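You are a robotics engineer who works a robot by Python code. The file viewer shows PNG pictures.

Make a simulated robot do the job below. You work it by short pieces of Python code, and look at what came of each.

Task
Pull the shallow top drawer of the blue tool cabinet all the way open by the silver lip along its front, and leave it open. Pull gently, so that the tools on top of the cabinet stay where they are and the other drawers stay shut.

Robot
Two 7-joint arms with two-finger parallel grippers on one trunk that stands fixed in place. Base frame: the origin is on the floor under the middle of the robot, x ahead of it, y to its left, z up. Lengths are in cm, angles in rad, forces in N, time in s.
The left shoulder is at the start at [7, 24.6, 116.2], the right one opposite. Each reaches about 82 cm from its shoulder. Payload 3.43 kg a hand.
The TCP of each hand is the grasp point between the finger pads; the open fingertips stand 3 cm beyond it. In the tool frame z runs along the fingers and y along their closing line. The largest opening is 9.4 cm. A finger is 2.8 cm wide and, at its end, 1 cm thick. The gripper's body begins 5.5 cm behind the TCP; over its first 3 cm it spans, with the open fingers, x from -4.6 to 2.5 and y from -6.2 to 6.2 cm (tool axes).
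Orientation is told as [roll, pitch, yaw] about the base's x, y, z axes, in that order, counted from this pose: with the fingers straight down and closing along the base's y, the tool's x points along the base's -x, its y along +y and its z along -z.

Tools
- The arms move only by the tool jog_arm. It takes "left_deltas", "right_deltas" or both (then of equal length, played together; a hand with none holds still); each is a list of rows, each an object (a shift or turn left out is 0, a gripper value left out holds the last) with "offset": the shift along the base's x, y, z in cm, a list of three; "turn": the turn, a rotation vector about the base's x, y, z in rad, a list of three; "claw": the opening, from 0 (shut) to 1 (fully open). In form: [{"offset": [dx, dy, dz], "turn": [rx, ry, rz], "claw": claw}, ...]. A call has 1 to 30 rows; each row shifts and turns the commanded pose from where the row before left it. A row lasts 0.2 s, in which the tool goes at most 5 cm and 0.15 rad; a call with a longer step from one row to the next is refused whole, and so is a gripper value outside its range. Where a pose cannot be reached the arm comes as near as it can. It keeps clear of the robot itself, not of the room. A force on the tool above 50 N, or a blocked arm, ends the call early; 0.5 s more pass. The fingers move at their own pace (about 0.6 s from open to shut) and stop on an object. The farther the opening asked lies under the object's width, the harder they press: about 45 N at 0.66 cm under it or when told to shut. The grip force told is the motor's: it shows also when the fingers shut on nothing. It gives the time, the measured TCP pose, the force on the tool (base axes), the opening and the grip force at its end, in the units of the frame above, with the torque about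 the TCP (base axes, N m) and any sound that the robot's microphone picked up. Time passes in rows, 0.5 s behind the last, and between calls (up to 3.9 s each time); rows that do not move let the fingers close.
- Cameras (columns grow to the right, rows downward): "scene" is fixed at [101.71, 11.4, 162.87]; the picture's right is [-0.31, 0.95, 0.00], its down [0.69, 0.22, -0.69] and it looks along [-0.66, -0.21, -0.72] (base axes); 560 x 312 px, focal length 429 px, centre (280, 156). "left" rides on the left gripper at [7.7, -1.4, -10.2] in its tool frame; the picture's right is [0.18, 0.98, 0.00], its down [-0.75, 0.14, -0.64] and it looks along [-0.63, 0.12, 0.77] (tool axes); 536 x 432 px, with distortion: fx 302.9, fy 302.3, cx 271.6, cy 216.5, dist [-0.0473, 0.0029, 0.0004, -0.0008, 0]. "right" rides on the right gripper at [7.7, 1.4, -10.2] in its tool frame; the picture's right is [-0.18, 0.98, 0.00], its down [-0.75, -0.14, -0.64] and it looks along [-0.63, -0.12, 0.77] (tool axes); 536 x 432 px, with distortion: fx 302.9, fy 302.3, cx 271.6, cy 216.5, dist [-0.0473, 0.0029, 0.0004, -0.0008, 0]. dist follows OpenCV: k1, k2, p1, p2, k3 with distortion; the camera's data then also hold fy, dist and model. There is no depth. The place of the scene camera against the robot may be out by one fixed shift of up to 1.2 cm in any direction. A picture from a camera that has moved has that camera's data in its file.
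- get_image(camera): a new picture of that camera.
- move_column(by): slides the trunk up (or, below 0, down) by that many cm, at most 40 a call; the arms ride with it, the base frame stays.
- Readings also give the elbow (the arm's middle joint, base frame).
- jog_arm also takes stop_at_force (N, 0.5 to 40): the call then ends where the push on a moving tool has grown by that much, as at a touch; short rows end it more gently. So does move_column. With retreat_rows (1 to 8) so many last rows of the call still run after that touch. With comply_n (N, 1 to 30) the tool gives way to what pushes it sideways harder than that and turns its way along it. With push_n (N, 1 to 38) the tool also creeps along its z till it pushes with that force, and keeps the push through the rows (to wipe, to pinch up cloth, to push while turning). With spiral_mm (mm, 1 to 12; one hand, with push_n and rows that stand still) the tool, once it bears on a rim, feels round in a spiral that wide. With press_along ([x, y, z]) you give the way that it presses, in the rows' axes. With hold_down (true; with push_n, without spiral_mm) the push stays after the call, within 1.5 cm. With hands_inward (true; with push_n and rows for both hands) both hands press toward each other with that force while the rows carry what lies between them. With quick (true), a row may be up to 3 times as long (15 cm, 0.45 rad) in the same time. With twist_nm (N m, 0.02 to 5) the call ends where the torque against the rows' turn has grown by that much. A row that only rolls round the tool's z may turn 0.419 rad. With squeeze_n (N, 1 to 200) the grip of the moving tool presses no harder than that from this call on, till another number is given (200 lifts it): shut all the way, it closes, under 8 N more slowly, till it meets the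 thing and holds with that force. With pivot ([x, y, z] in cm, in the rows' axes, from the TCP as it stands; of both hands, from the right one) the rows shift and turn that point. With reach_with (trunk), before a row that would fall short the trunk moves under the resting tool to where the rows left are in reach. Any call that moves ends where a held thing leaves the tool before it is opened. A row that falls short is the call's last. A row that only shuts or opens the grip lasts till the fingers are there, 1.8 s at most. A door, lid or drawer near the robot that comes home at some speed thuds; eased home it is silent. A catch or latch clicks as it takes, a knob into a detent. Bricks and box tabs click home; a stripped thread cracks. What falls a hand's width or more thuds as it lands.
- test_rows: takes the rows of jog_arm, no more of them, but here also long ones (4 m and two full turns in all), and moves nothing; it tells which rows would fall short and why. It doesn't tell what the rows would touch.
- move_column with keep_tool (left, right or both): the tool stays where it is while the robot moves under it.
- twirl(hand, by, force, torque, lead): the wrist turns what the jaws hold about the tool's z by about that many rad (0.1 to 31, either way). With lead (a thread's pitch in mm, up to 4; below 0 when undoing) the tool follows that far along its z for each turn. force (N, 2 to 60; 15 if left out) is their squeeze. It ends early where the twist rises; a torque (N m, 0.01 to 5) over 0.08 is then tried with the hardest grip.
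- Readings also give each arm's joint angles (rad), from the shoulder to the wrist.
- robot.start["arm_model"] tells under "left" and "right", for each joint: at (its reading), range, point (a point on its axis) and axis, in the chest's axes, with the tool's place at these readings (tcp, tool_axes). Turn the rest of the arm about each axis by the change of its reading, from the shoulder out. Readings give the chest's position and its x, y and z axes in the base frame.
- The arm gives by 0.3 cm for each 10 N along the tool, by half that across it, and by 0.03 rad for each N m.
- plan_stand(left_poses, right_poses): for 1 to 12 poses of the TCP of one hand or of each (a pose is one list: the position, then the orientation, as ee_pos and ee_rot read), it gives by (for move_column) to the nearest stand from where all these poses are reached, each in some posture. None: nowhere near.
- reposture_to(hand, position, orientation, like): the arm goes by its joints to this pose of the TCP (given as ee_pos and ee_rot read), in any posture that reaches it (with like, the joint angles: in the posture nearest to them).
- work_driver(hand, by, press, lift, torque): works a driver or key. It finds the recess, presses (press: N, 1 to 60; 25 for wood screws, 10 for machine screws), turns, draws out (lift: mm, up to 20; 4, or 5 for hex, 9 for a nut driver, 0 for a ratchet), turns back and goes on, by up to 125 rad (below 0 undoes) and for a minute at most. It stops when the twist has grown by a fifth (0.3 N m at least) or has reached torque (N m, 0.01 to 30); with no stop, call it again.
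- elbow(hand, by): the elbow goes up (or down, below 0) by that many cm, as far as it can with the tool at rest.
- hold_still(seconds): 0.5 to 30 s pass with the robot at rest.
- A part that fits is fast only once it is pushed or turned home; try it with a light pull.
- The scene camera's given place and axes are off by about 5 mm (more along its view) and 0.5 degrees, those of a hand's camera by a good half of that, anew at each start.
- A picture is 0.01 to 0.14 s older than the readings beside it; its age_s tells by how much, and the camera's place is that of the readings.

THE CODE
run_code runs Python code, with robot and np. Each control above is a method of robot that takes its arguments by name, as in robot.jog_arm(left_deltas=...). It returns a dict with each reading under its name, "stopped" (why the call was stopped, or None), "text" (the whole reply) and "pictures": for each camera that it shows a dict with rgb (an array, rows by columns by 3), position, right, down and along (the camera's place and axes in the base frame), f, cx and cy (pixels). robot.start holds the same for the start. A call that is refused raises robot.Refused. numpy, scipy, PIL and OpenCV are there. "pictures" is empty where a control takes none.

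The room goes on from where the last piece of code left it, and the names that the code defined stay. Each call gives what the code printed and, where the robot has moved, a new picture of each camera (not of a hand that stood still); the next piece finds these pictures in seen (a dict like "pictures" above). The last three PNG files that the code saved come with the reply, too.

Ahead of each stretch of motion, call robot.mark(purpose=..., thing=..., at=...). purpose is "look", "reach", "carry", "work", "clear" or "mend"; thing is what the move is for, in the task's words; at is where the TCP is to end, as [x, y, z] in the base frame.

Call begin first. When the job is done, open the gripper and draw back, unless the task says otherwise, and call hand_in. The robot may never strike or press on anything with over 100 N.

Request:
begin()

```text
The code runs in /workdir/runs/start0.
clock: 0.0
left_ee_pos: [53.47, 14.87, 110.43]
left_ee_rot: [-0.001, 0.001, 0.0]
left_wrist_force: [-1.1, -0.2, -0.5]
left_moment: [0.02, 0.03, 0.0]
left_opening: 9.39
left_grasp_force: 0.1
left_joint angles: [2.595, 0.169, 0.44, 1.529, 0.014, -1.407, 0.862]
left_elbow: [24.25, 28.07, 139.44]
right_ee_pos: [50.23, -26.28, 117.83]
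right_ee_rot: [0.001, 0.0, 0.0]
right_wrist_force: [-0.7, 0.3, 0.7]
right_moment: [0.0, -0.01, -0.02]
right_opening: 9.38
right_grasp_force: 0.0
right_joint angles: [2.154, 0.892, 1.388, 1.595, 1.091, 2.321, 3.007]
right_elbow: [24.24, -45.2, 127.01]
trunk travel left (down, up): [-74.2, 9.8]
chest position: [0.0, -0.12, 116.21]
chest axes: [[1.0, 0.0, -0.0002], [0.0, 1.0, 0.0001], [0.0002, -0.0001, 1.0]]
at 0 s; pictures: scene, right, left
```

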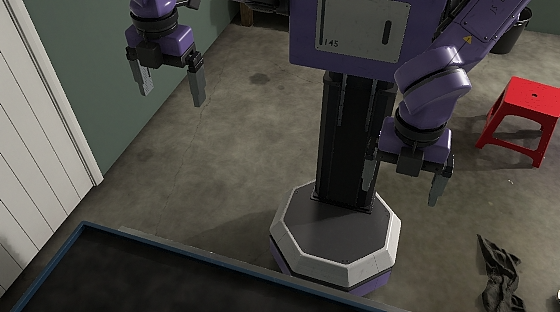

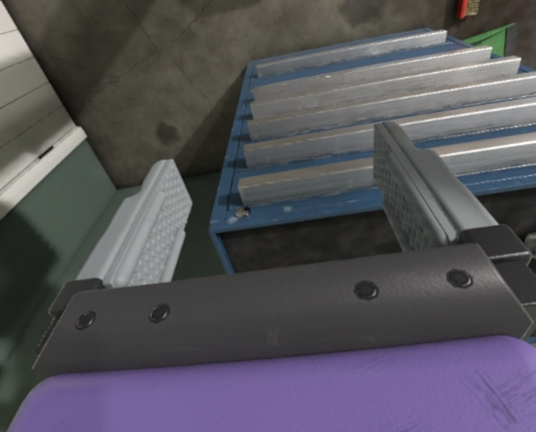

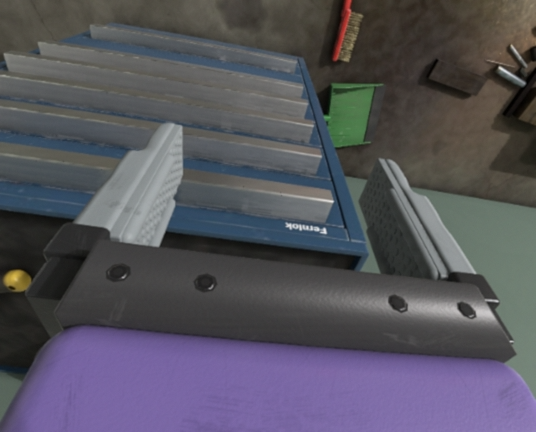

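```python
from PIL import Image
import cv2
S=robot.start
print(S.keys())
P=S['pictures']
for k,p in P.items():
    print(k,{a:(np.round(b,4).tolist() if isinstance(b,(list,np.ndarray)) else b) for a,b in p.items() if a!='rgb'})
    Image.fromarray(p['rgb']).resize((p['rgb'].shape[1]*3,p['rgb'].shape[0]*3),Image.LANCZOS).save(f'{k}0.png')
print(S['arm_model'])
```

```text
dict_keys(['stopped', 'text', 'clock', 'left_ee_pos', 'left_ee_rot', 'left_wrist_force', 'left_moment', 'left_opening', 'left_grasp_force', 'left_joint angles', 'left_elbow', 'right_ee_pos', 'right_ee_rot', 'right_wrist_force', 'right_moment', 'right_opening', 'right_grasp_force', 'right_joint angles', 'right_elbow', 'trunk travel left (down, up)', 'chest position', 'chest axes', 'pictures', 'arm_model'])
scene {'position': [101.71, 11.4, 162.87], 'right': [-0.3106, 0.9505, 0.0], 'down': [0.6863, 0.2243, -0.6919], 'along': [-0.6576, -0.2149, -0.722], 'f': 428.6, 'cx': 280.0, 'cy': 156.0, 'age_s': 0.043}
right {'position': [42.41, -24.97, 127.89], 'right': [0.1852, 0.9827, 0.0002], 'down': [0.7546, -0.1424, 0.6406], 'along': [0.6295, -0.1184, -0.7679], 'f': 302.9, 'cx': 271.6, 'cy': 216.5, 'fy': 302.3, 'dist': [-0.0473, 0.0029, 0.0004, -0.0008, 0.0], 'model': 'radial', 'age_s': 0.046}
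left {'position': [45.69, 13.57, 120.6], 'right': [-0.1842, 0.9829, -0.0008], 'down': [0.7525, 0.1415, 0.6433], 'along': [0.6323, 0.1179, -0.7656], 'f': 302.9, 'cx': 271.6, 'cy': 216.5, 'fy': 302.3, 'dist': [-0.0473, 0.0029, 0.0004, -0.0008, 0.0], 'model': 'radial', 'age_s': 0.044}
{'left': {'at': [2.59583, 0.16842, 0.44035, 1.52838, 0.01344, -1.40708, 0.86219], 'range': [[-1.15192, 2.96706], [-0.40143, 2.56563], [-2.56563, 2.56563], [0.03491, 2.51327], [-2.86234, 2.86234], [-2.86234, 2.86234], [-3.00197, 3.00197]], 'point': [[6.98, 17.72, 0.01], [6.98, 24.64, 0.01], [11.43, 26.1, 7.33], [24.2, 28.25, 23.19], [34.51, 24.38, 21.76], [53.42, 14.99, 13.3], [53.42, 14.99, 7.8]], 'axis': [[0.0, -1.0, 0.0001], [-0.8548, 0.0, 0.5189], [-0.5116, -0.1678, -0.8427], [0.2857, 0.8918, -0.3509], [-0.8314, 0.4128, 0.3721], [-0.6576, -0.5635, 0.5], [-0.0003, 0.0001, 1.0]], 'slides': [False, False, False, False, False, False, False], 'tcp': [53.42, 14.99, -5.7], 'tool_axes': [[-1.0, 0.0, -0.0003], [0.0, 1.0, -0.0001], [0.0003, -0.0001, -1.0]]}, 'right': {'at': [2.15443, 0.89204, 1.38771, 1.59523, 1.09013, 2.32076, 3.00703], 'range': [[-1.15192, 2.96706], [-0.40143, 2.56563], [-2.56563, 2.56563], [0.03491, 2.51327], [-2.86234, 2.86234], [-2.86234, 2.86234], [-3.00197, 3.00197]], 'point': [[6.98, -17.7, 0.01], [6.98, -24.62, 0.01], [11.53, -31.38, 3.02], [24.34, -45.32, 10.83], [33.72, -40.78, 14.68], [50.23, -26.31, 20.62], [50.23, -26.31, 15.12]], 'axis': [[0.0, -1.0, 0.0001], [0.5512, -0.0001, -0.8344], [0.5238, -0.7784, 0.3461], [-0.4238, 0.1144, 0.8985], [0.7259, 0.6362, 0.2614], [0.1168, 0.8583, -0.4997], [0.0003, 0.0005, -1.0]], 'slides': [False, False, False, False, False, False, False], 'tcp': [50.23, -26.3, 1.62], 'tool_axes': [[-1.0, 0.0005, -0.0003], [0.0005, 1.0, 0.0005], [0.0003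, 0.0005, -1.0]]}}
at 0 s; pictures: scene0.png, right0.png, left0.png
```

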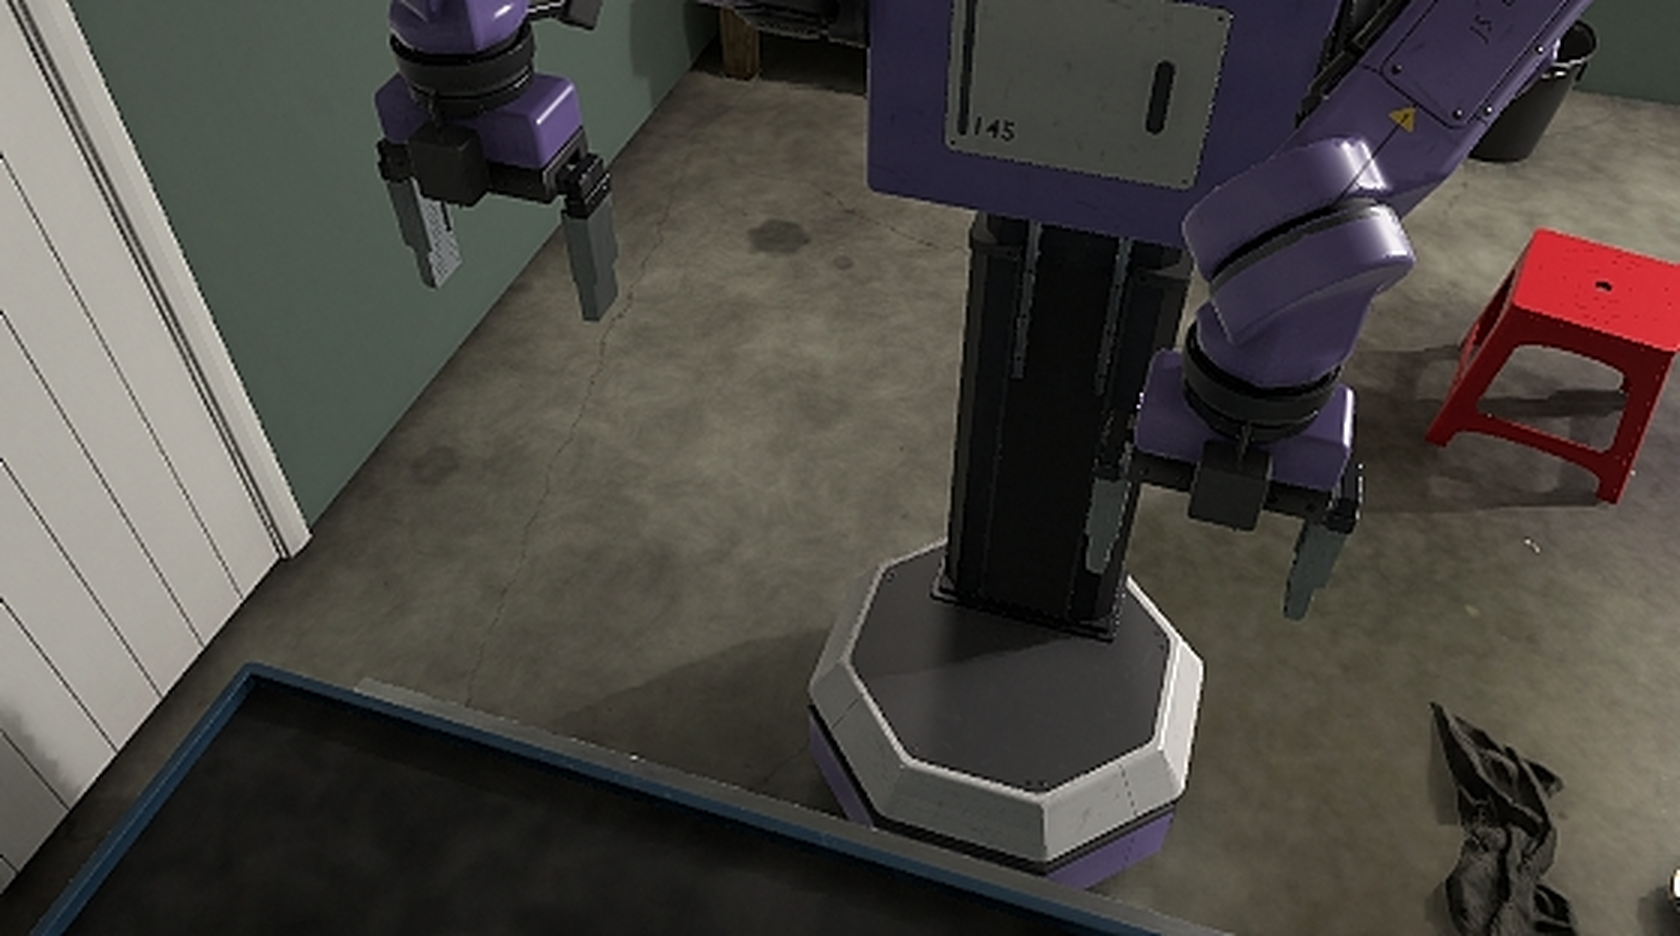

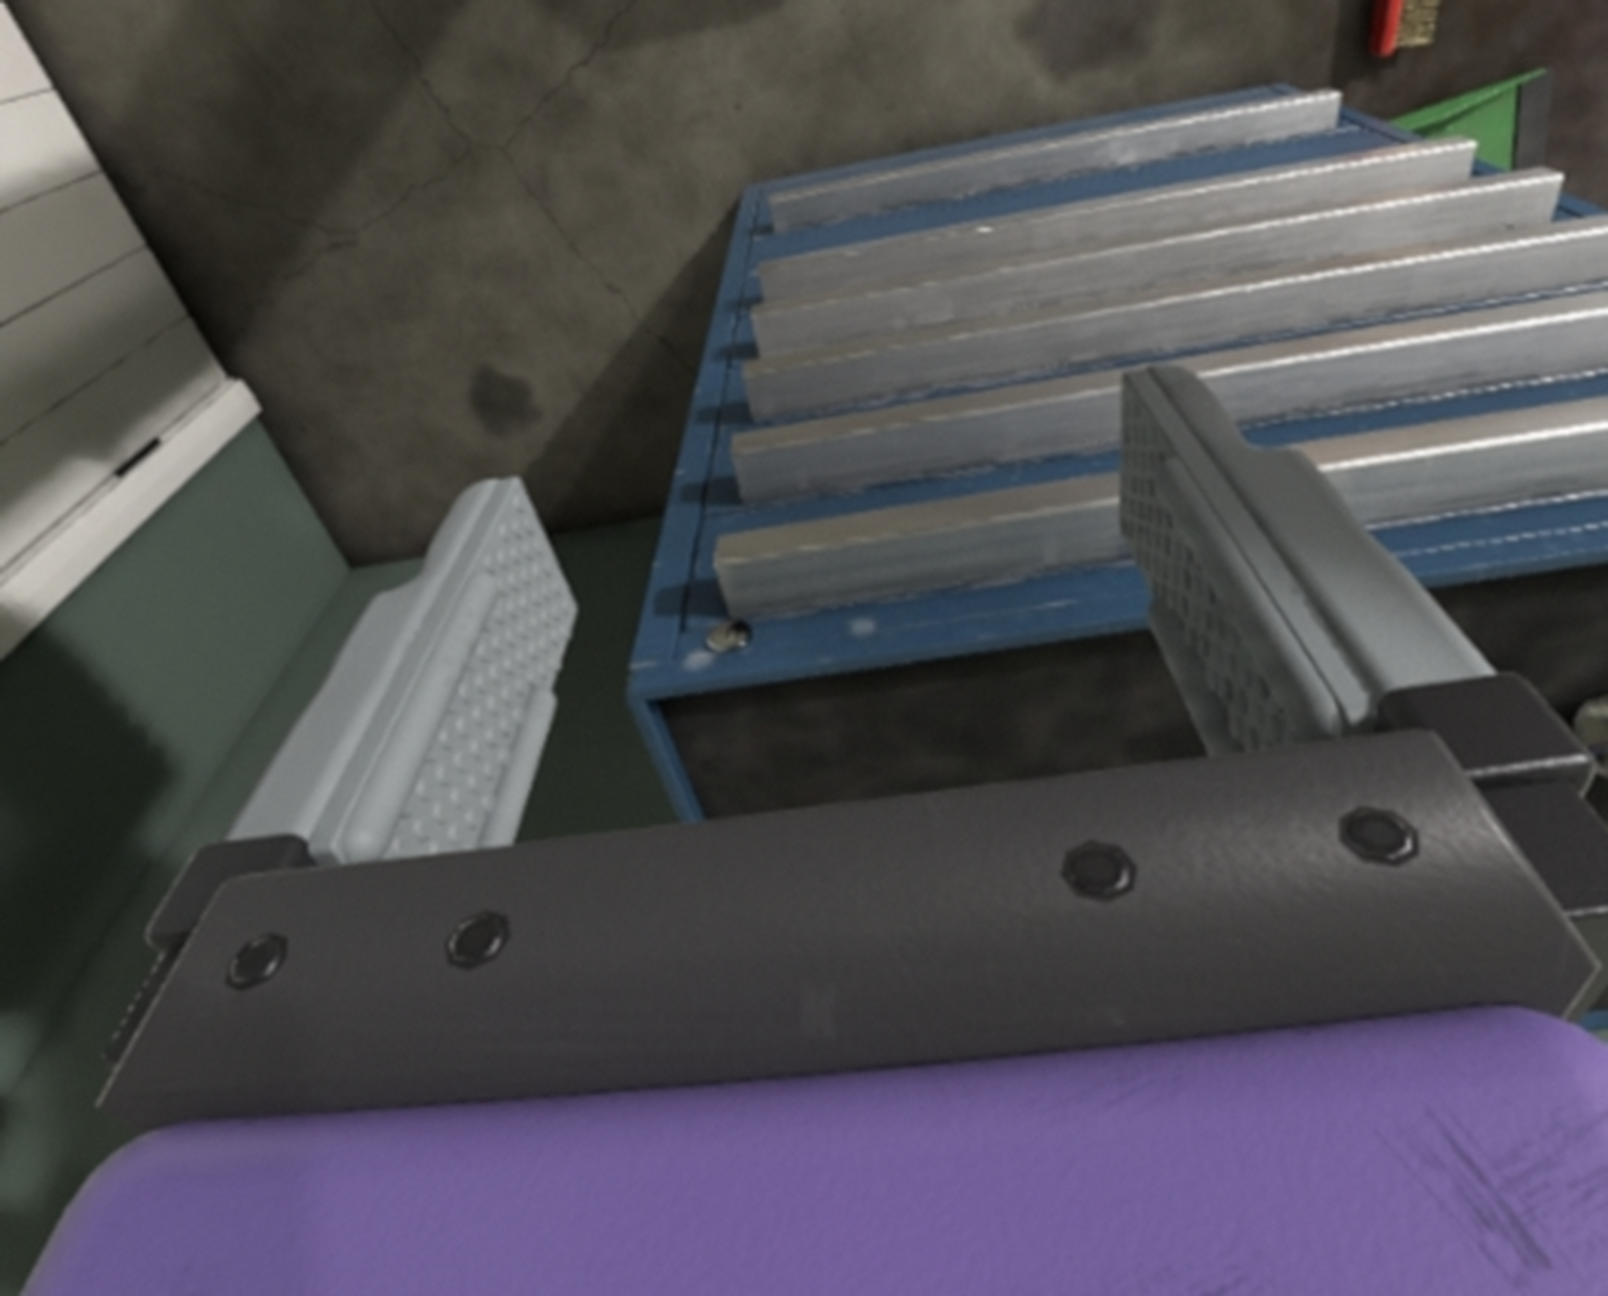

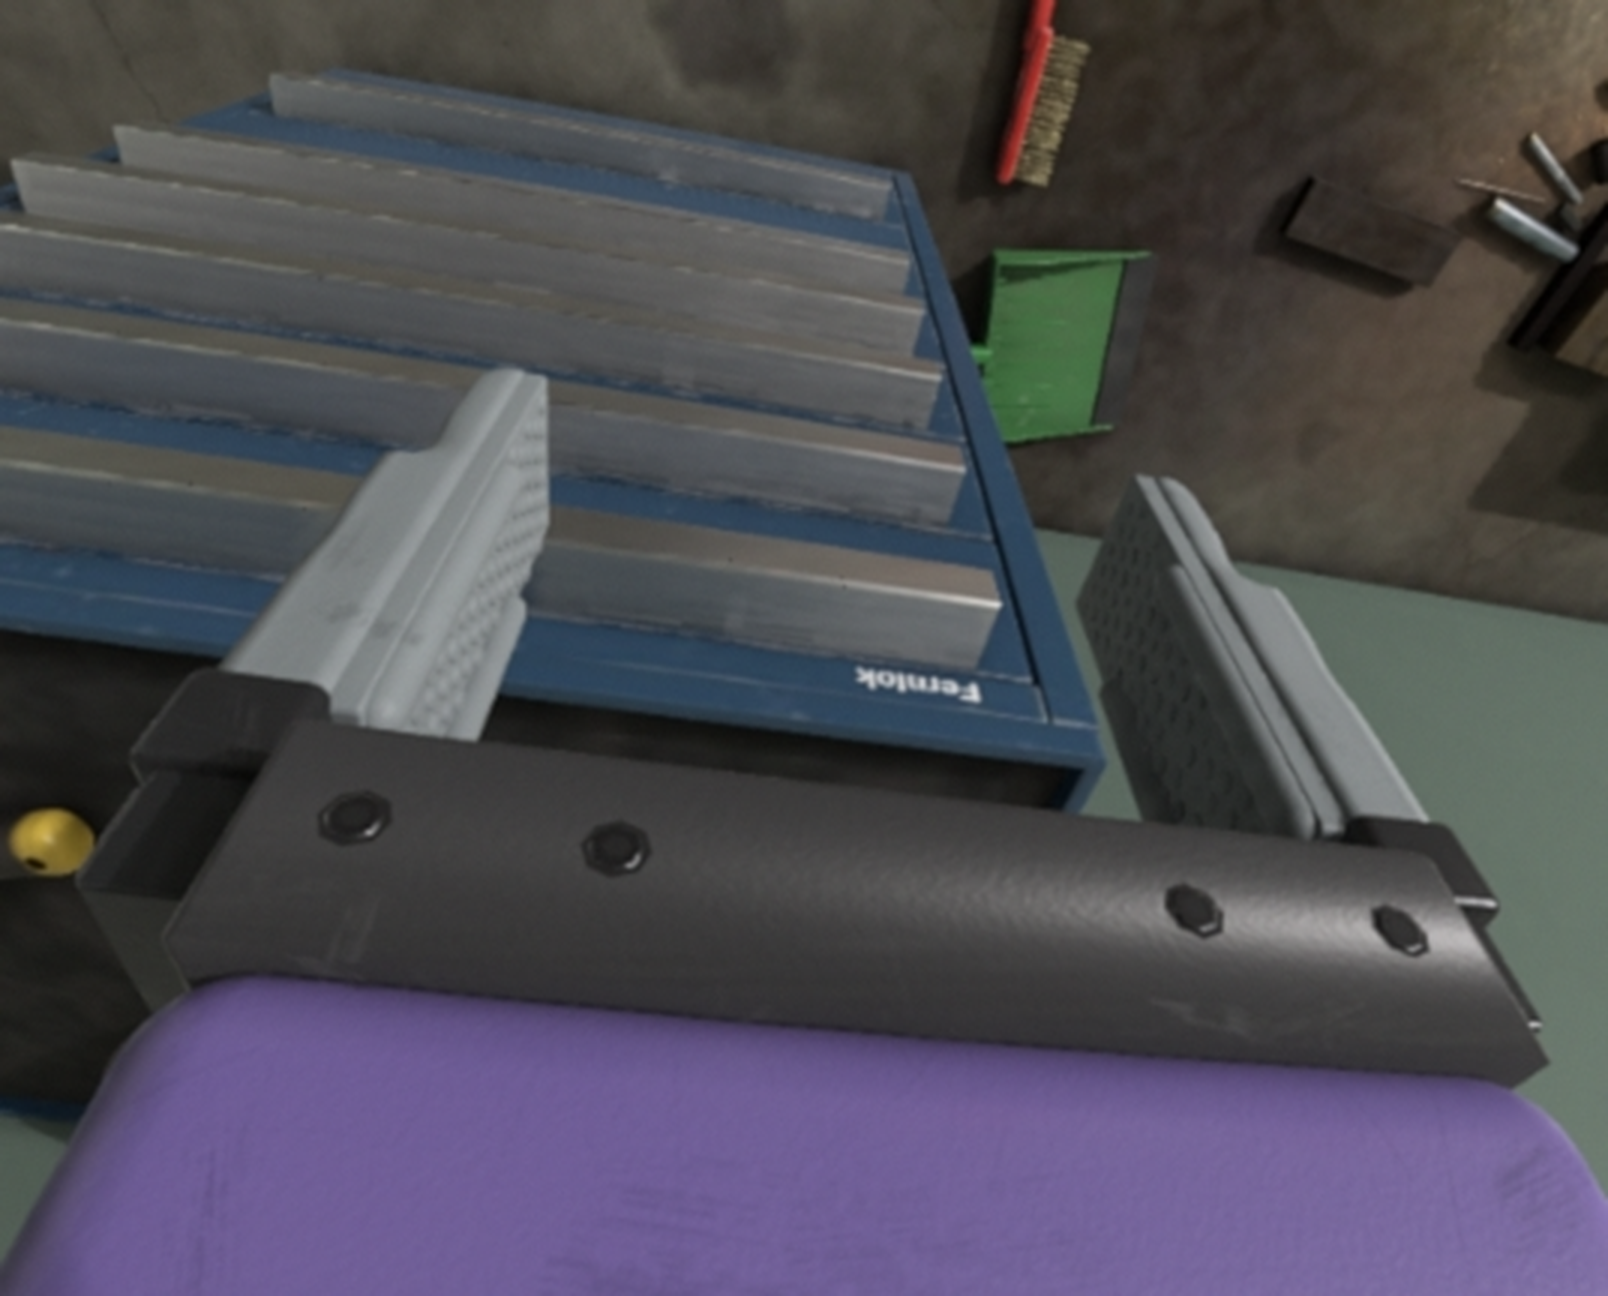

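```python
def ray(p,u,v):
    if 'dist' in p:
        K=np.array([[p['f'],0,p['cx']],[0,p['fy'],p['cy']],[0,0,1]])
        x,y=cv2.undistortPoints(np.array([[[u,v]]],float),K,np.array(p['dist']))[0,0]
    else: x,y=(u-p['cx'])/p['f'],(v-p['cy'])/p['f']
    d=np.array(p['along'])+x*np.array(p['right'])+y*np.array(p['down'])
    return np.array(p['position'],float),d/np.linalg.norm(d)
def proj(p,X):
    d=np.array(X,float)-np.array(p['position'])
    x,y,z=d@np.array(p['right']),d@np.array(p['down']),d@np.array(p['along'])
    x/=z;y/=z
    if 'dist' in p:
        k1,k2,p1,p2,k3=p['dist'];r=x*x+y*y;s=1+k1*r+k2*r*r+k3*r**3
        x,y=x*s+2*p1*x*y+p2*(r+2*x*x),y*s+p1*(r+2*y*y)+2*p2*x*y
    return np.array([p['cx']+p['f']*x,p['cy']+p.get('fy',p['f'])*y])
def tri(*rs):
    A=np.zeros((3,3));b=np.zeros(3)
    for o,d in rs:
        M=np.eye(3)-np.outer(d,d);A+=M;b+=M@o
    X=np.linalg.solve(A,b)
    return X.round(2),[round(float(np.linalg.norm(np.cross(X-o,d))),2) for o,d in rs]
def r3(k,u,v): return ray(P[k],(u+.5)/3-.5,(v+.5)/3-.5)
print('top corner R',tri(r3('scene',247,663),r3('right',630,685)))
print('bottom lip L',tri(r3('left',893,186),r3('right',1340,95)))
print('bottom lip R',tri(r3('left',270,78),r3('right',770,200)))
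print('5 lip L',tri(r3('left',911,262),r3('right',1476,146)))
print('5 lip R',tri(r3('left',114,129),r3('right',759,268)))
print('4 lip L',tri(r3('left',924,310),r3('right',1564,177)))
print('4 lip R',tri(r3('left',12,163),r3('right',752,316)))
print('top lip R',tri(r3('scene',364,679),r3('right',716,563)))
def crop(p,box,s,name):
    im=Image.fromarray(p['rgb']).crop(box);im.resize((im.width*s,im.height*s),Image.BICUBIC).save(name)
crop(P['right'],(200,100,320,240),9,'a.png')
crop(P['left'],(260,110,380,270),8,'b.png')
crop(P['scene'],(60,205,200,275),9,'c.png')
```

```text
top corner R (array([ 68.66, -38.65,  96.35]), [0.11, 0.11])
bottom lip L (array([65.68, 25.03, 23.11]), [0.01, 0.01])
bottom lip R (array([ 65.88, -34.22,  23.82]), [0.5, 0.5])
5 lip L (array([65.6 , 24.73, 48.18]), [0.01, 0.01])
5 lip R (array([ 65.73, -34.15,  48.15]), [0.56, 0.56])
4 lip L (array([65.4 , 24.63, 59.42]), [0.02, 0.02])
4 lip R (array([ 65.86, -34.23,  58.95]), [0.39, 0.39])
top lip R (array([ 65.32, -33.84,  92.21]), [0.28, 0.28])
at 0 s; pictures: a.png, b.png, c.png
```

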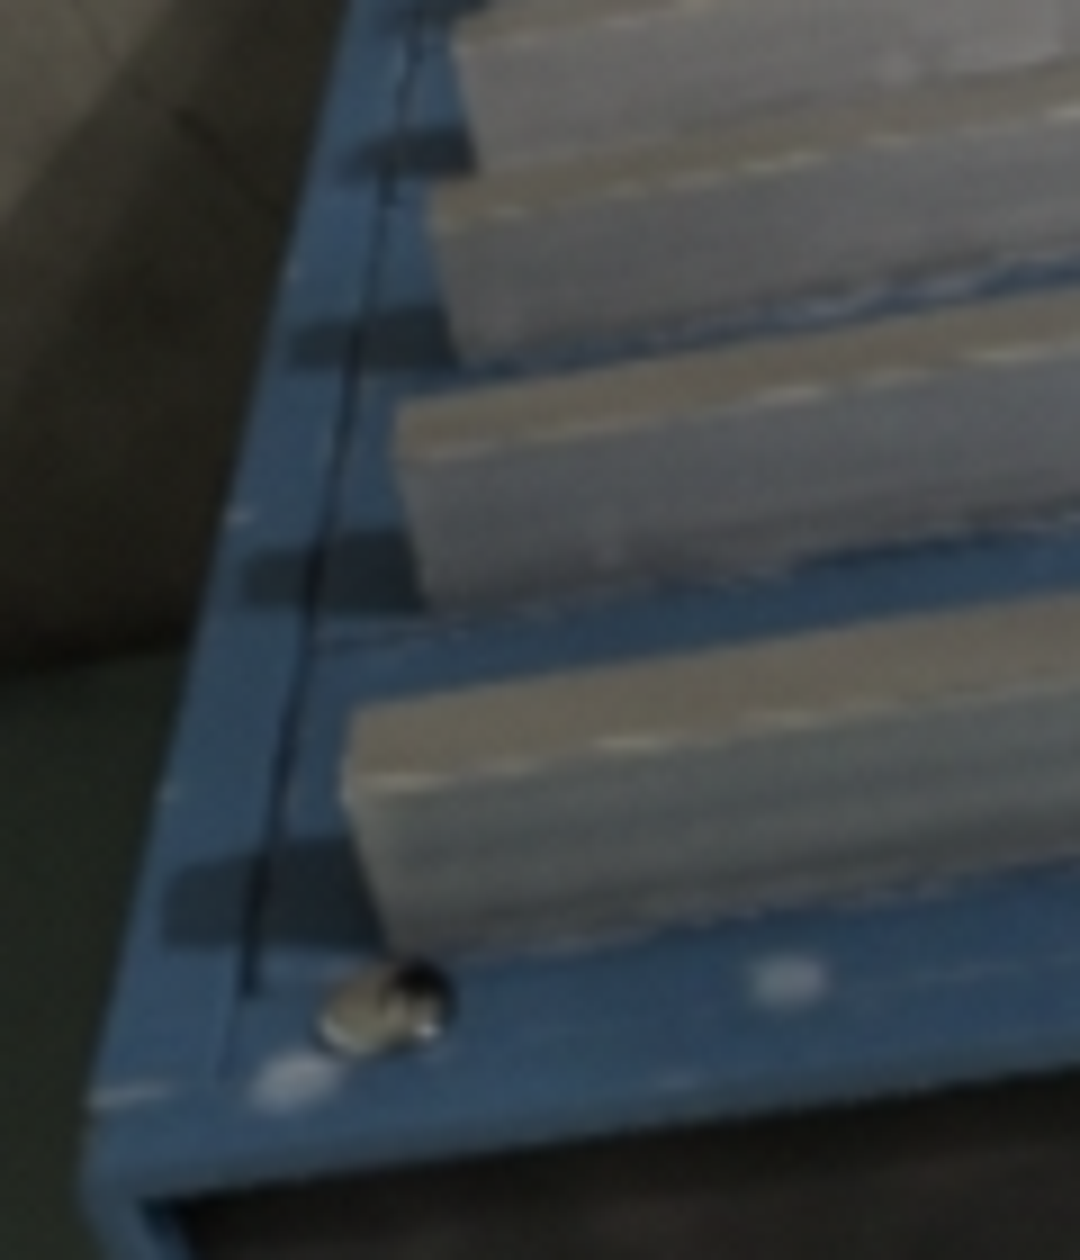

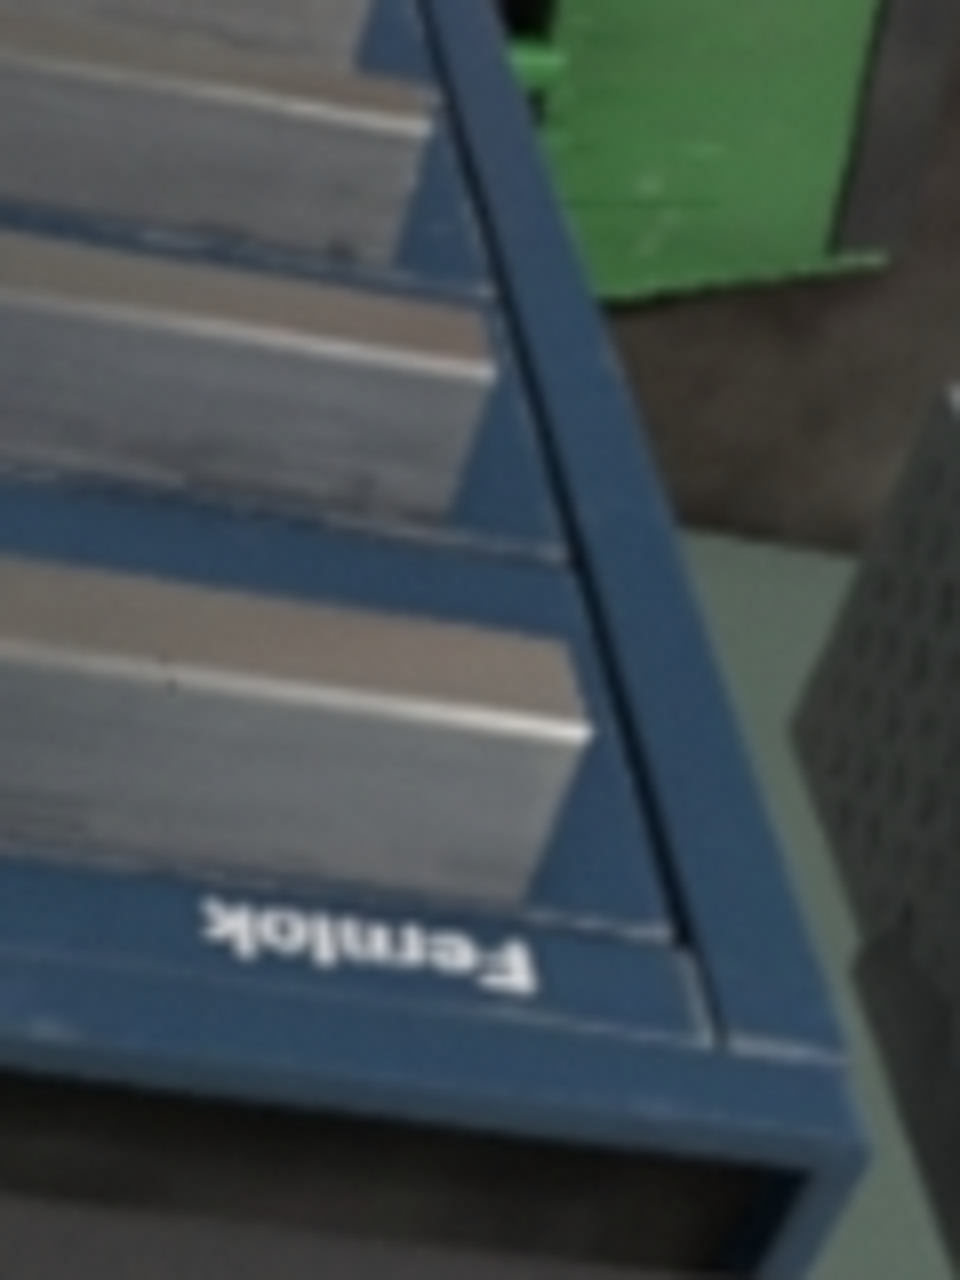

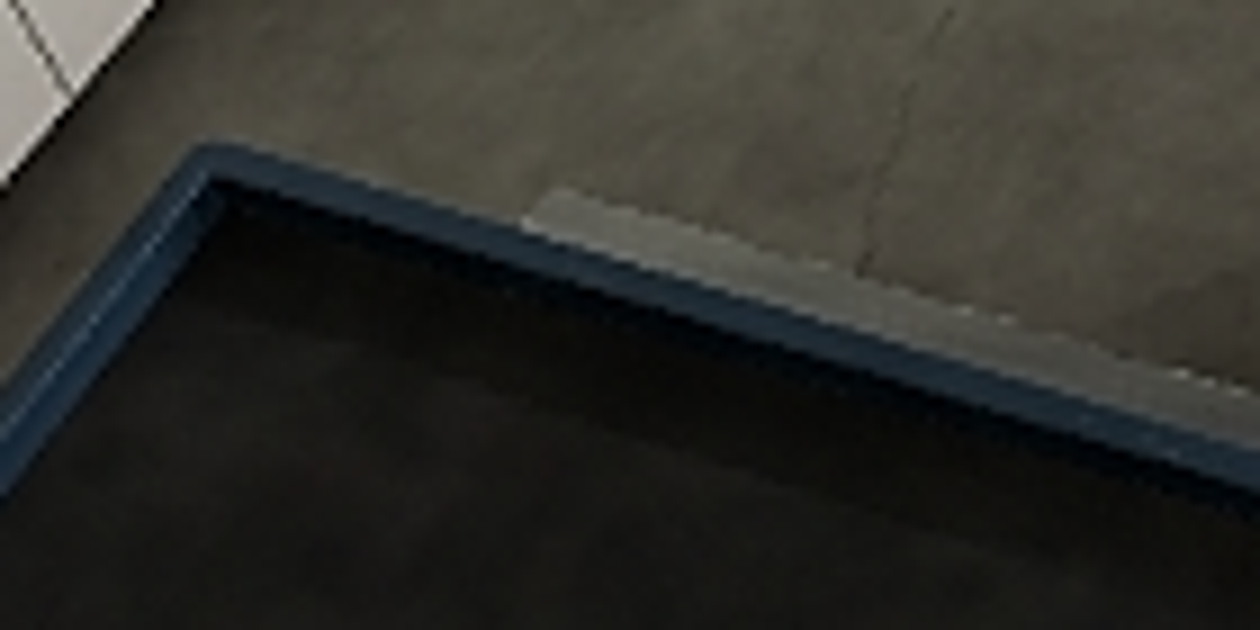

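```python
def hit(r,ax,v):
    o,d=r;return (o+d*(v-o[ax])/d[ax]).round(2)
ra=lambda u,v: ray(P['right'],200+(u+.5)/9-.5,100+(v+.5)/9-.5)
rb=lambda u,v: ray(P['left'],260+(u+.5)/8-.5,110+(v+.5)/8-.5)
rc=lambda u,v: ray(P['scene'],60+(u+.5)/9-.5,205+(v+.5)/9-.5)
print(tri(ra(342,792),rc(555,183)),tri(ra(80,1185),rc(203,137)))
for x in (65.3,65.6):
    print('x',x)
    a=hit(ra(342,792),0,x);print('R top front',a,'bottom',hit(ra(352,710),0,x),'back',hit(ra(395,962),2,a[2]))
    a=hit(ra(393,462),0,x);print('R2 top front',a,'bottom',hit(ra(398,403),0,x),'back',hit(ra(428,620),2,a[2]))
    print('R3',hit(ra(428,228),0,x))
    a=hit(rb(592,735),0,x);print('L top front',a,'bottom',hit(rb(567,642),0,x),'back',hit(rb(522,908),2,a[2]))
    a=hit(rb(495,375),0,x);print('L2 top front',a,'bottom',hit(rb(482,315),0,x),'back',hit(rb(447,530),2,a[2]))
    print('L3',hit(rb(432,128),0,x))
print('L corner',hit(rb(870,1145),0,68.6))
# tools on top
print(hit(r3('left',50,843),2,97),hit(r3('right',1600,730),2,97))
```

```text
(array([ 65.18, -33.87,  92.41]), [0.32, 0.32]) (array([ 68.7 , -38.61,  96.82]), [0.28, 0.28])
x 65.3
R top front [ 65.3  -34.16  92.5 ] bottom [ 65.3  -34.2   90.11] back [ 68.74 -34.16  92.5 ]
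R2 top front [ 65.3  -34.15  81.52] bottom [ 65.3  -34.24  79.04] back [ 68.76 -34.31  81.52]
R3 [ 65.3  -34.18  70.58]
L top front [65.3  24.57 92.5 ] bottom [65.3  24.56 90.15] back [68.72 24.56 92.5 ]
L2 top front [65.3  24.51 81.8 ] bottom [65.3  24.56 79.48] back [68.63 24.56 81.8 ]
L3 [65.3  24.55 70.9 ]
x 65.6
R top front [ 65.6  -34.28  92.03] bottom [ 65.6  -34.32  89.62] back [ 69.09 -34.29  92.03]
R2 top front [ 65.6  -34.27  80.91] bottom [ 65.6  -34.36  78.4 ] back [ 69.11 -34.44  80.91]
R3 [ 65.6  -34.3   69.83]
L top front [65.6  24.74 92.07] bottom [65.6  24.72 89.68] back [69.08 24.73 92.07]
L2 top front [65.6  24.68 81.2 ] bottom [65.6  24.73 78.85] back [68.99 24.73 81.2 ]
L3 [65.6  24.72 70.14]
L corner [68.6  29.13 96.84]
[ 81.95 -13.24  97.  ] [80.03  7.72 97.  ]
at 0 s; pictures: none, as the robot has not moved
```

```python
from scipy.spatial.transform import Rotation as Ro, Slerp
print('back rim',hit(r3('left',30,1110),2,96.8))
R0=np.diag([-1.,1,-1])
def Rof(rpy): return Ro.from_euler('xyz',rpy).as_matrix()@R0
def rpy(R): return Ro.from_matrix(R@R0.T).as_euler('xyz')
def Rg(yaw,s,pitch=0):
    z=np.array([np.cos(yaw),np.sin(yaw),0]);y=np.array([0,0,s*1.]);x=np.cross(y,z)
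    return Ro.from_rotvec([0,pitch,0]).as_matrix()@np.c_[x,y,z]
def row(p0,Ra,p1,Rb,**k):
    return dict(offset=(np.array(p1,float)-p0).tolist(),turn=Ro.from_matrix(Rb@Ra.T).as_rotvec().tolist(),**k)
for hand,ys,yaws in (('left',[-5],[0,-.5]),('right',[-5],[0,.5])):
  p0=np.array(S[hand+'_ee_pos']);Ra=Rof(S[hand+'_ee_rot'])
  for y in ys:
    for yaw in yaws:
      for s in (1,-1):
        R=Rg(yaw,s)
        rows=[row(p0,Ra,[57,y,91.2],R),dict(offset=[8,0,0])]+[dict(offset=[-5,0,0])]*8
        r=robot.test_rows(**{hand+'_deltas':rows})
        print(hand,y,yaw,s,r['text'])
print(r.keys())
```

```text
back rim [113.11 -25.67  96.8 ]
left -5 0 1 left hand would fall short: row 10 (row 10: joint 5, 6 at its end (1 is at the shoulder); short by 4.1 cm and 0.0 rad; another posture of the arm reaches the last pose; with reach_with the robot looks for a place from which the rows are in reach)
left -5 0 -1 left hand would fall short: row 8, 9, 10 (row 8: joint 2, 6 at its end (1 is at the shoulder); short by 3.4 cm and 0.0 rad; another posture of the arm reaches the last pose; with reach_with the robot looks for a place from which the rows are in reach)
left -5 -0.5 1 every row is in reach
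left -5 -0.5 -1 every row is in reach
right -5 0 1 right hand would fall short: row 1, 2, 3, 4, 5, 6, 7, 8, 9, 10 (row 1: joint 3, 7 at its end (1 is at the shoulder); short by 28.8 cm and 1.728 rad; another posture of the arm reaches the last pose; with reach_with the robot looks for a place from which the rows are in reach)
right -5 0 -1 every row is in reach
right -5 0.5 1 right hand would fall short: row 1, 2, 3, 4, 5, 6, 7, 8, 9, 10 (row 1: joint 3, 7 at its end (1 is at the shoulder); short by 28.3 cm and 1.501 rad; another posture of the arm reaches the last pose; with reach_with the robot looks for a place from which the rows are in reach)
right -5 0.5 -1 every row is in reach
dict_keys(['stopped', 'text', 'every row is in reach', 'pictures'])
at 0 s; pictures: scene
```

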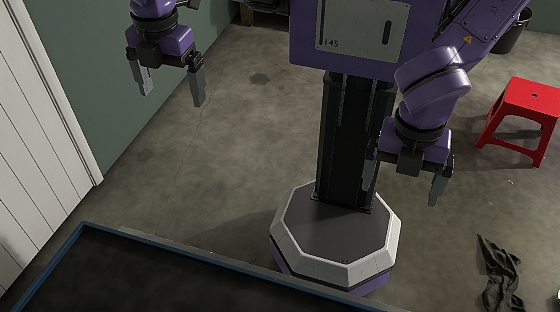

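```python
AM=S['arm_model'];C=np.array(S['chest position'])
def fk(hand,q):
    m=AM[hand];R=np.eye(3);t=np.zeros(3);pts=[];axs=[]
    for i in range(7):
        a=np.array(m['axis'][i]);p=np.array(m['point'][i])
        pts.append(R@p+t+C);axs.append(R@a)
        Ri=Ro.from_rotvec(a/np.linalg.norm(a)*(q[i]-m['at'][i])).as_matrix()
        t=t+R@(p-Ri@p);R=R@Ri
    return R@np.array(m['tcp'])+t+C,R@np.array(m['tool_axes']).T,np.array(pts),np.array(axs)
def ik(hand,q,p,R):
    q=np.array(q,float);rg=np.array(AM[hand]['range'])
    for _ in range(30):
        pp,RR,pts,axs=fk(hand,q)
        e=np.r_[(p-pp)/30,Ro.from_matrix(R@RR.T).as_rotvec()]
        J=np.r_[np.cross(axs,pp-pts).T/30,axs.T]
        q=np.clip(q+J.T@np.linalg.solve(J@J.T+1e-4*np.eye(6),e),rg[:,0],rg[:,1])
    return q,np.linalg.norm(e)
np.set_printoptions(suppress=True,precision=2)
for hand,s,yaw in (('right',-1,0),('left',1,0)):
    q=np.array(S[hand+'_joint angles']);p0=np.array(S[hand+'_ee_pos']);Ra=Rof(S[hand+'_ee_rot']);R=Rg(yaw,s)
    sl=Slerp([0,1],Ro.from_matrix([Ra,R]));p1=np.array([57,-5,91.2])
    path=[(p0+(p1-p0)*t,sl(t).as_matrix()) for t in np.linspace(0,1,21)]+[(np.array([x,-5,91.2]),R) for x in list(range(59,66,2))+list(range(63,24,-2))]
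    for i,(p,Rr) in enumerate(path):
        q,e=ik(hand,q,p,Rr)
        if i%4==0: f=fk(hand,q);print(hand,p,q,round(e,3),'elb',f[2][3],'wr',f[2][5])
p0=np.array(S['right_ee_pos']);Ra=Rof(S['right_ee_rot'])
for y in (-5,-10):
    rows=[row(p0,Ra,[57,y,91.2],Rg(0,-1)),dict(offset=[8,0,0])]+[dict(offset=[-5,0,0])]*8+[dict(offset=[-2,0,0])]*6
    print(y,robot.test_rows(right_deltas=rows)['text'])
for z in (20,25,30):print('column foot',hit(r3('scene',945,590),2,z),hit(r3('scene',1110,632),2,z))
for x in (8,11,14):print('chest low edge',hit(r3('scene',870,188),0,x),hit(r3('scene',1185,245),0,x))
```

```text
right [ 50.23 -26.28 117.83] [2.14 0.89 1.41 1.6  1.08 2.33 3.  ] 0.003 elb [ 24.49 -45.41 126.86] wr [ 50.24 -26.3  136.83]
right [ 51.58 -22.02 112.5 ] [1.84 0.85 1.66 1.84 0.63 2.3  3.  ] 0.002 elb [ 27.49 -44.5  122.2 ] wr [ 46.58 -18.12 130.41]
right [ 52.94 -17.77 107.18] [1.67 0.76 1.64 2.02 0.22 2.23 3.  ] 0.0 elb [ 29.85 -42.57 118.66] wr [ 42.7  -11.72 121.99]
right [ 54.29 -13.51 101.85] [ 1.55  0.65  1.47  2.08 -0.21  2.14  3.  ] 0.0 elb [ 31.76 -39.97 115.39] wr [ 39.49  -7.46 112.11]
right [55.65 -9.26 96.53] [ 1.43  0.53  1.27  1.99 -0.64  2.01  3.  ] 0.0 elb [ 32.96 -37.02 111.6 ] wr [ 37.74  -5.34 101.54]
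right [57.  -5.  91.2] [ 1.22  0.44  1.21  1.76 -1.04  1.78  3.  ] 0.002 elb [ 32.31 -34.66 105.87] wr [38.   -4.99 91.2 ]
right [65.  -5.  91.2] [ 0.94  0.39  1.64  1.47 -1.05  1.34  3.  ] 0.006 elb [ 29.71 -33.   100.03] wr [46.   -4.99 91.2 ]
right [57.  -5.  91.2] [ 0.86  0.5   1.6   1.76 -1.18  1.57  2.86] 0.0 elb [ 27.43 -35.94  98.81] wr [38.   -4.99 91.2 ]
right [49.  -5.  91.2] [ 0.76  0.56  1.55  1.98 -1.38  1.78  2.7 ] 0.0 elb [ 24.92 -37.63  97.27] wr [30.   -4.99 91.2 ]
right [41.  -5.  91.2] [ 0.62  0.59  1.5   2.15 -1.64  1.97  2.54] 0.0 elb [ 21.72 -38.34  95.14] wr [22.   -4.99 91.2 ]
right [33.  -5.  91.2] [ 0.42  0.59  1.44  2.25 -1.94  2.1   2.39] 0.0 elb [ 17.21 -38.39  92.64] wr [14.   -4.99 91.2 ]
right [25.  -5.  91.2] [ 0.2   0.58  1.38  2.27 -2.25  2.16  2.28] 0.0 elb [ 11.45 -38.12  90.77] wr [ 6.   -4.99 91.2 ]
left [ 53.47  14.87 110.43] [ 2.59  0.17  0.44  1.53  0.01 -1.41  0.86] 0.0 elb [ 24.27  28.13 139.35] wr [ 53.49  14.89 129.43]
left [ 54.18  10.9  106.58] [ 2.63 -0.05  0.45  1.67 -0.32 -1.07  0.82] 0.0 elb [ 23.35  21.69 140.11] wr [ 49.19   6.99 124.5 ]
left [ 54.88   6.92 102.74] [ 2.68 -0.39  0.43  1.76 -0.65 -0.76  0.92] 0.0 elb [ 21.13  12.39 138.57] wr [ 44.65   0.87 117.56]
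left [55.59  2.95 98.89] [ 2.46 -0.4   0.56  1.77 -1.38 -1.04  1.49] 0.0 elb [ 25.25  11.76 134.93] wr [ 40.79  -3.11 109.15]
left [56.29 -1.03 95.05] [ 2.14 -0.4   0.58  1.69 -1.76 -1.51  1.69] 0.0 elb [ 30.27  11.71 128.06] wr [ 38.39  -4.95 100.06]
left [57.  -5.  91.2] [ 1.81 -0.4   0.51  1.51 -2.11 -1.81  1.64] 0.0 elb [ 32.95  11.88 119.78] wr [38.  -5.  91.2]
left [65.  -5.  91.2] [ 1.71 -0.4   0.42  1.2  -2.26 -1.5   1.46] 0.0 elb [ 33.28  12.1  117.14] wr [46.  -5.  91.2]
left [57.  -5.  91.2] [ 1.8  -0.39  0.52  1.51 -2.12 -1.82  1.64] 0.0 elb [ 33.11  12.18 119.63] wr [38.  -5.  91.2]
left [49.  -5.  91.2] [ 1.81 -0.39  0.61  1.73 -1.93 -2.16  1.83] 0.0 elb [ 32.89  11.85 120.09] wr [30.  -5.  91.2]
left [41.  -5.  91.2] [ 1.74 -0.4   0.7   1.89 -1.61 -2.62  2.15] 0.0 elb [ 32.89  11.45 118.37] wr [22.  -5.  91.2]
left [33.  -5.  91.2] [ 1.87 -0.4   0.71  2.01 -0.89 -2.86  2.77] 0.548 elb [ 32.39  11.42 121.66] wr [21.45 -3.04 93.4 ]
left [25.  -5.  91.2] [ 2.01 -0.4   0.85  2.09 -0.49 -2.86  3.  ] 0.875 elb [ 31.16  11.15 125.37] wr [19.72 -4.46 97.93]
-5 right hand would fall short: row 14, 15, 16 (row 14: the arm would meet the robot's body; short by 1.0 cm and 0.0 rad; no clear posture reaches the last pose from here; it does with the tool turned by [0.0, 0.0, 0.524] rad about the base axes; with reach_with the robot looks for a place from which the rows are in reach)
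-10 right hand would fall short: row 14, 15, 16 (row 14: the arm would meet the robot's body; short by 1.0 cm and 0.0 rad; no clear posture reaches the last pose from here; it does with the tool turned by [0.0, 0.0, 0.262] rad about the base axes; with reach_with the robot looks for a place from which the rows are in reach)
column foot [-10.49  -9.82  20.  ] [-10.43  13.59  20.  ]
column foot [-6.56 -9.08 25.  ] [-6.51 13.51 25.  ]
column foot [-2.64 -8.34 30.  ] [-2.59 13.43 30.  ]
chest low edge [  8.   -16.49  97.21] [ 8.   11.43 97.35]
chest low edge [ 11.   -15.6   99.31] [11.   11.43 99.45]
chest low edge [ 14.   -14.71 101.41] [ 14.    11.43 101.55]
at 0 s; pictures: scene
```

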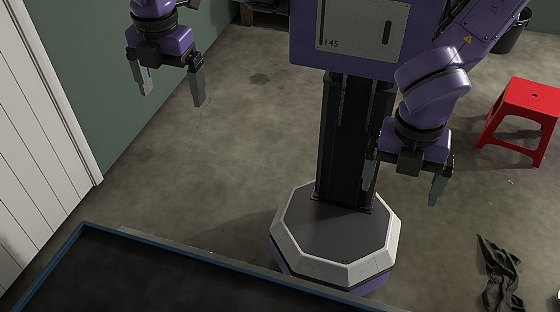

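```python
def ease(n,k=3):
    w=np.array([min(i+1,n-i,k+1)/(k+1) for i in range(n)]);return w/w.sum()
RG=Rg(0,-1);p1=np.array([57.,-4.8,91.2])
rv=Ro.from_matrix(RG@Ra.T).as_rotvec();w=ease(18)
rows=[dict(offset=((p1-p0)*a).tolist(),turn=(rv*a).tolist(),claw=float(1-.4*c)) for a,c in zip(w,np.cumsum(w))]
t=robot.test_rows(right_deltas=rows);print(t['text'],np.linalg.norm(rv)*w.max())
if t['every row is in reach']:
    robot.mark(purpose='reach',thing='silver lip of the top drawer',at=[64.6,-4.8,91.2])
    r=robot.jog_arm(right_deltas=rows);print(r['text'])
```

```text
every row is in reach 0.13966483659035736
at 0 s; pictures: scene
```

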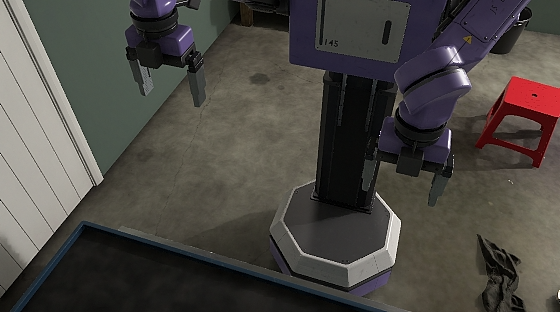

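```python
print(repr(t['every row is in reach']))
robot.mark(purpose='reach',thing='silver lip of the top drawer',at=[64.6,-4.8,91.2])
r=robot.jog_arm(right_deltas=rows);print(r['text'])
```

```text
''
clock: 4.0
left_ee_pos: [53.49, 14.87, 110.4]
left_ee_rot: [-0.001, 0.001, 0.0]
left_wrist_force: [-0.4, -0.6, 0.0]
left_moment: [0.01, -0.01, 0.01]
left_opening: 9.39
left_grasp_force: 0.1
left_joint angles: [2.597, 0.166, 0.438, 1.527, 0.017, -1.407, 0.86]
left_elbow: [24.25, 28.07, 139.44]
right_ee_pos: [56.89, -5.0, 91.08]
right_ee_rot: [-1.572, 0.001, 1.573]
right_wrist_force: [-0.1, 0.7, -0.4]
right_moment: [0.0, -0.01, 0.0]
right_opening: 5.7
right_grasp_force: 0.0
right_joint angles: [1.232, 0.44, 1.194, 1.761, -1.035, 1.791, 3.011]
right_elbow: [32.41, -34.78, 106.07]
right joints allow a turn about the tool's z of: [0.0, -4.538]
trunk travel left (down, up): [-74.2, 9.8]
chest position: [0.01, -0.11, 116.18]
chest axes: [[1.0, 0.0, -0.0003], [0.0, 1.0, 0.0], [0.0003, 0.0, 1.0]]
at 4 s; pictures: scene, right
```

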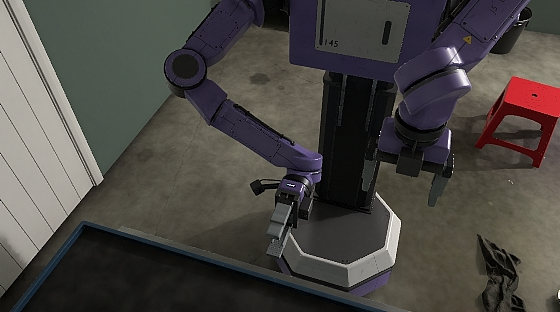

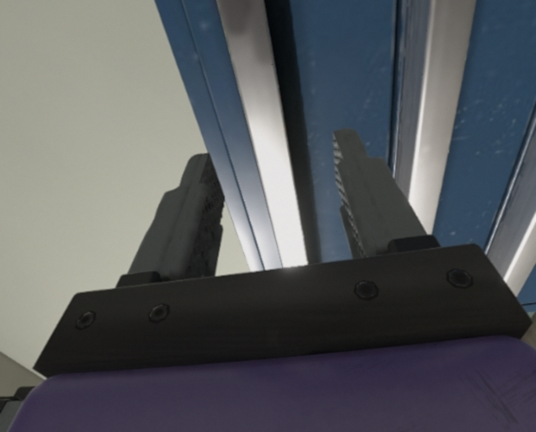

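```python
p=seen['right'];print(p['position'])
im=np.array(Image.fromarray(p['rgb']).resize((1608,1296),Image.BICUBIC))
for x,z,c in ((65.3,92.5,(255,0,0)),(65.3,90.13,(255,0,0)),(65.3,81.65,(0,255,0)),(65.3,79.25,(0,255,0)),(68.7,96.8,(255,255,0)),(68.7,81.65,(0,255,255))):
    for y in np.arange(-12,14,1.):
        u,v=(proj(p,[x,y,z])+.5)*3-.5;cv2.circle(im,(int(u),int(v)),2,c,-1)
Image.fromarray(im).save('a.png')
L1=robot.get_image(camera='left')['pictures']['left']
crop(L1,(0,0,536,432),2,'b.png')
```

```text
[ 46.64 -12.71  89.63]
at 4 s; pictures: a.png, b.png
```

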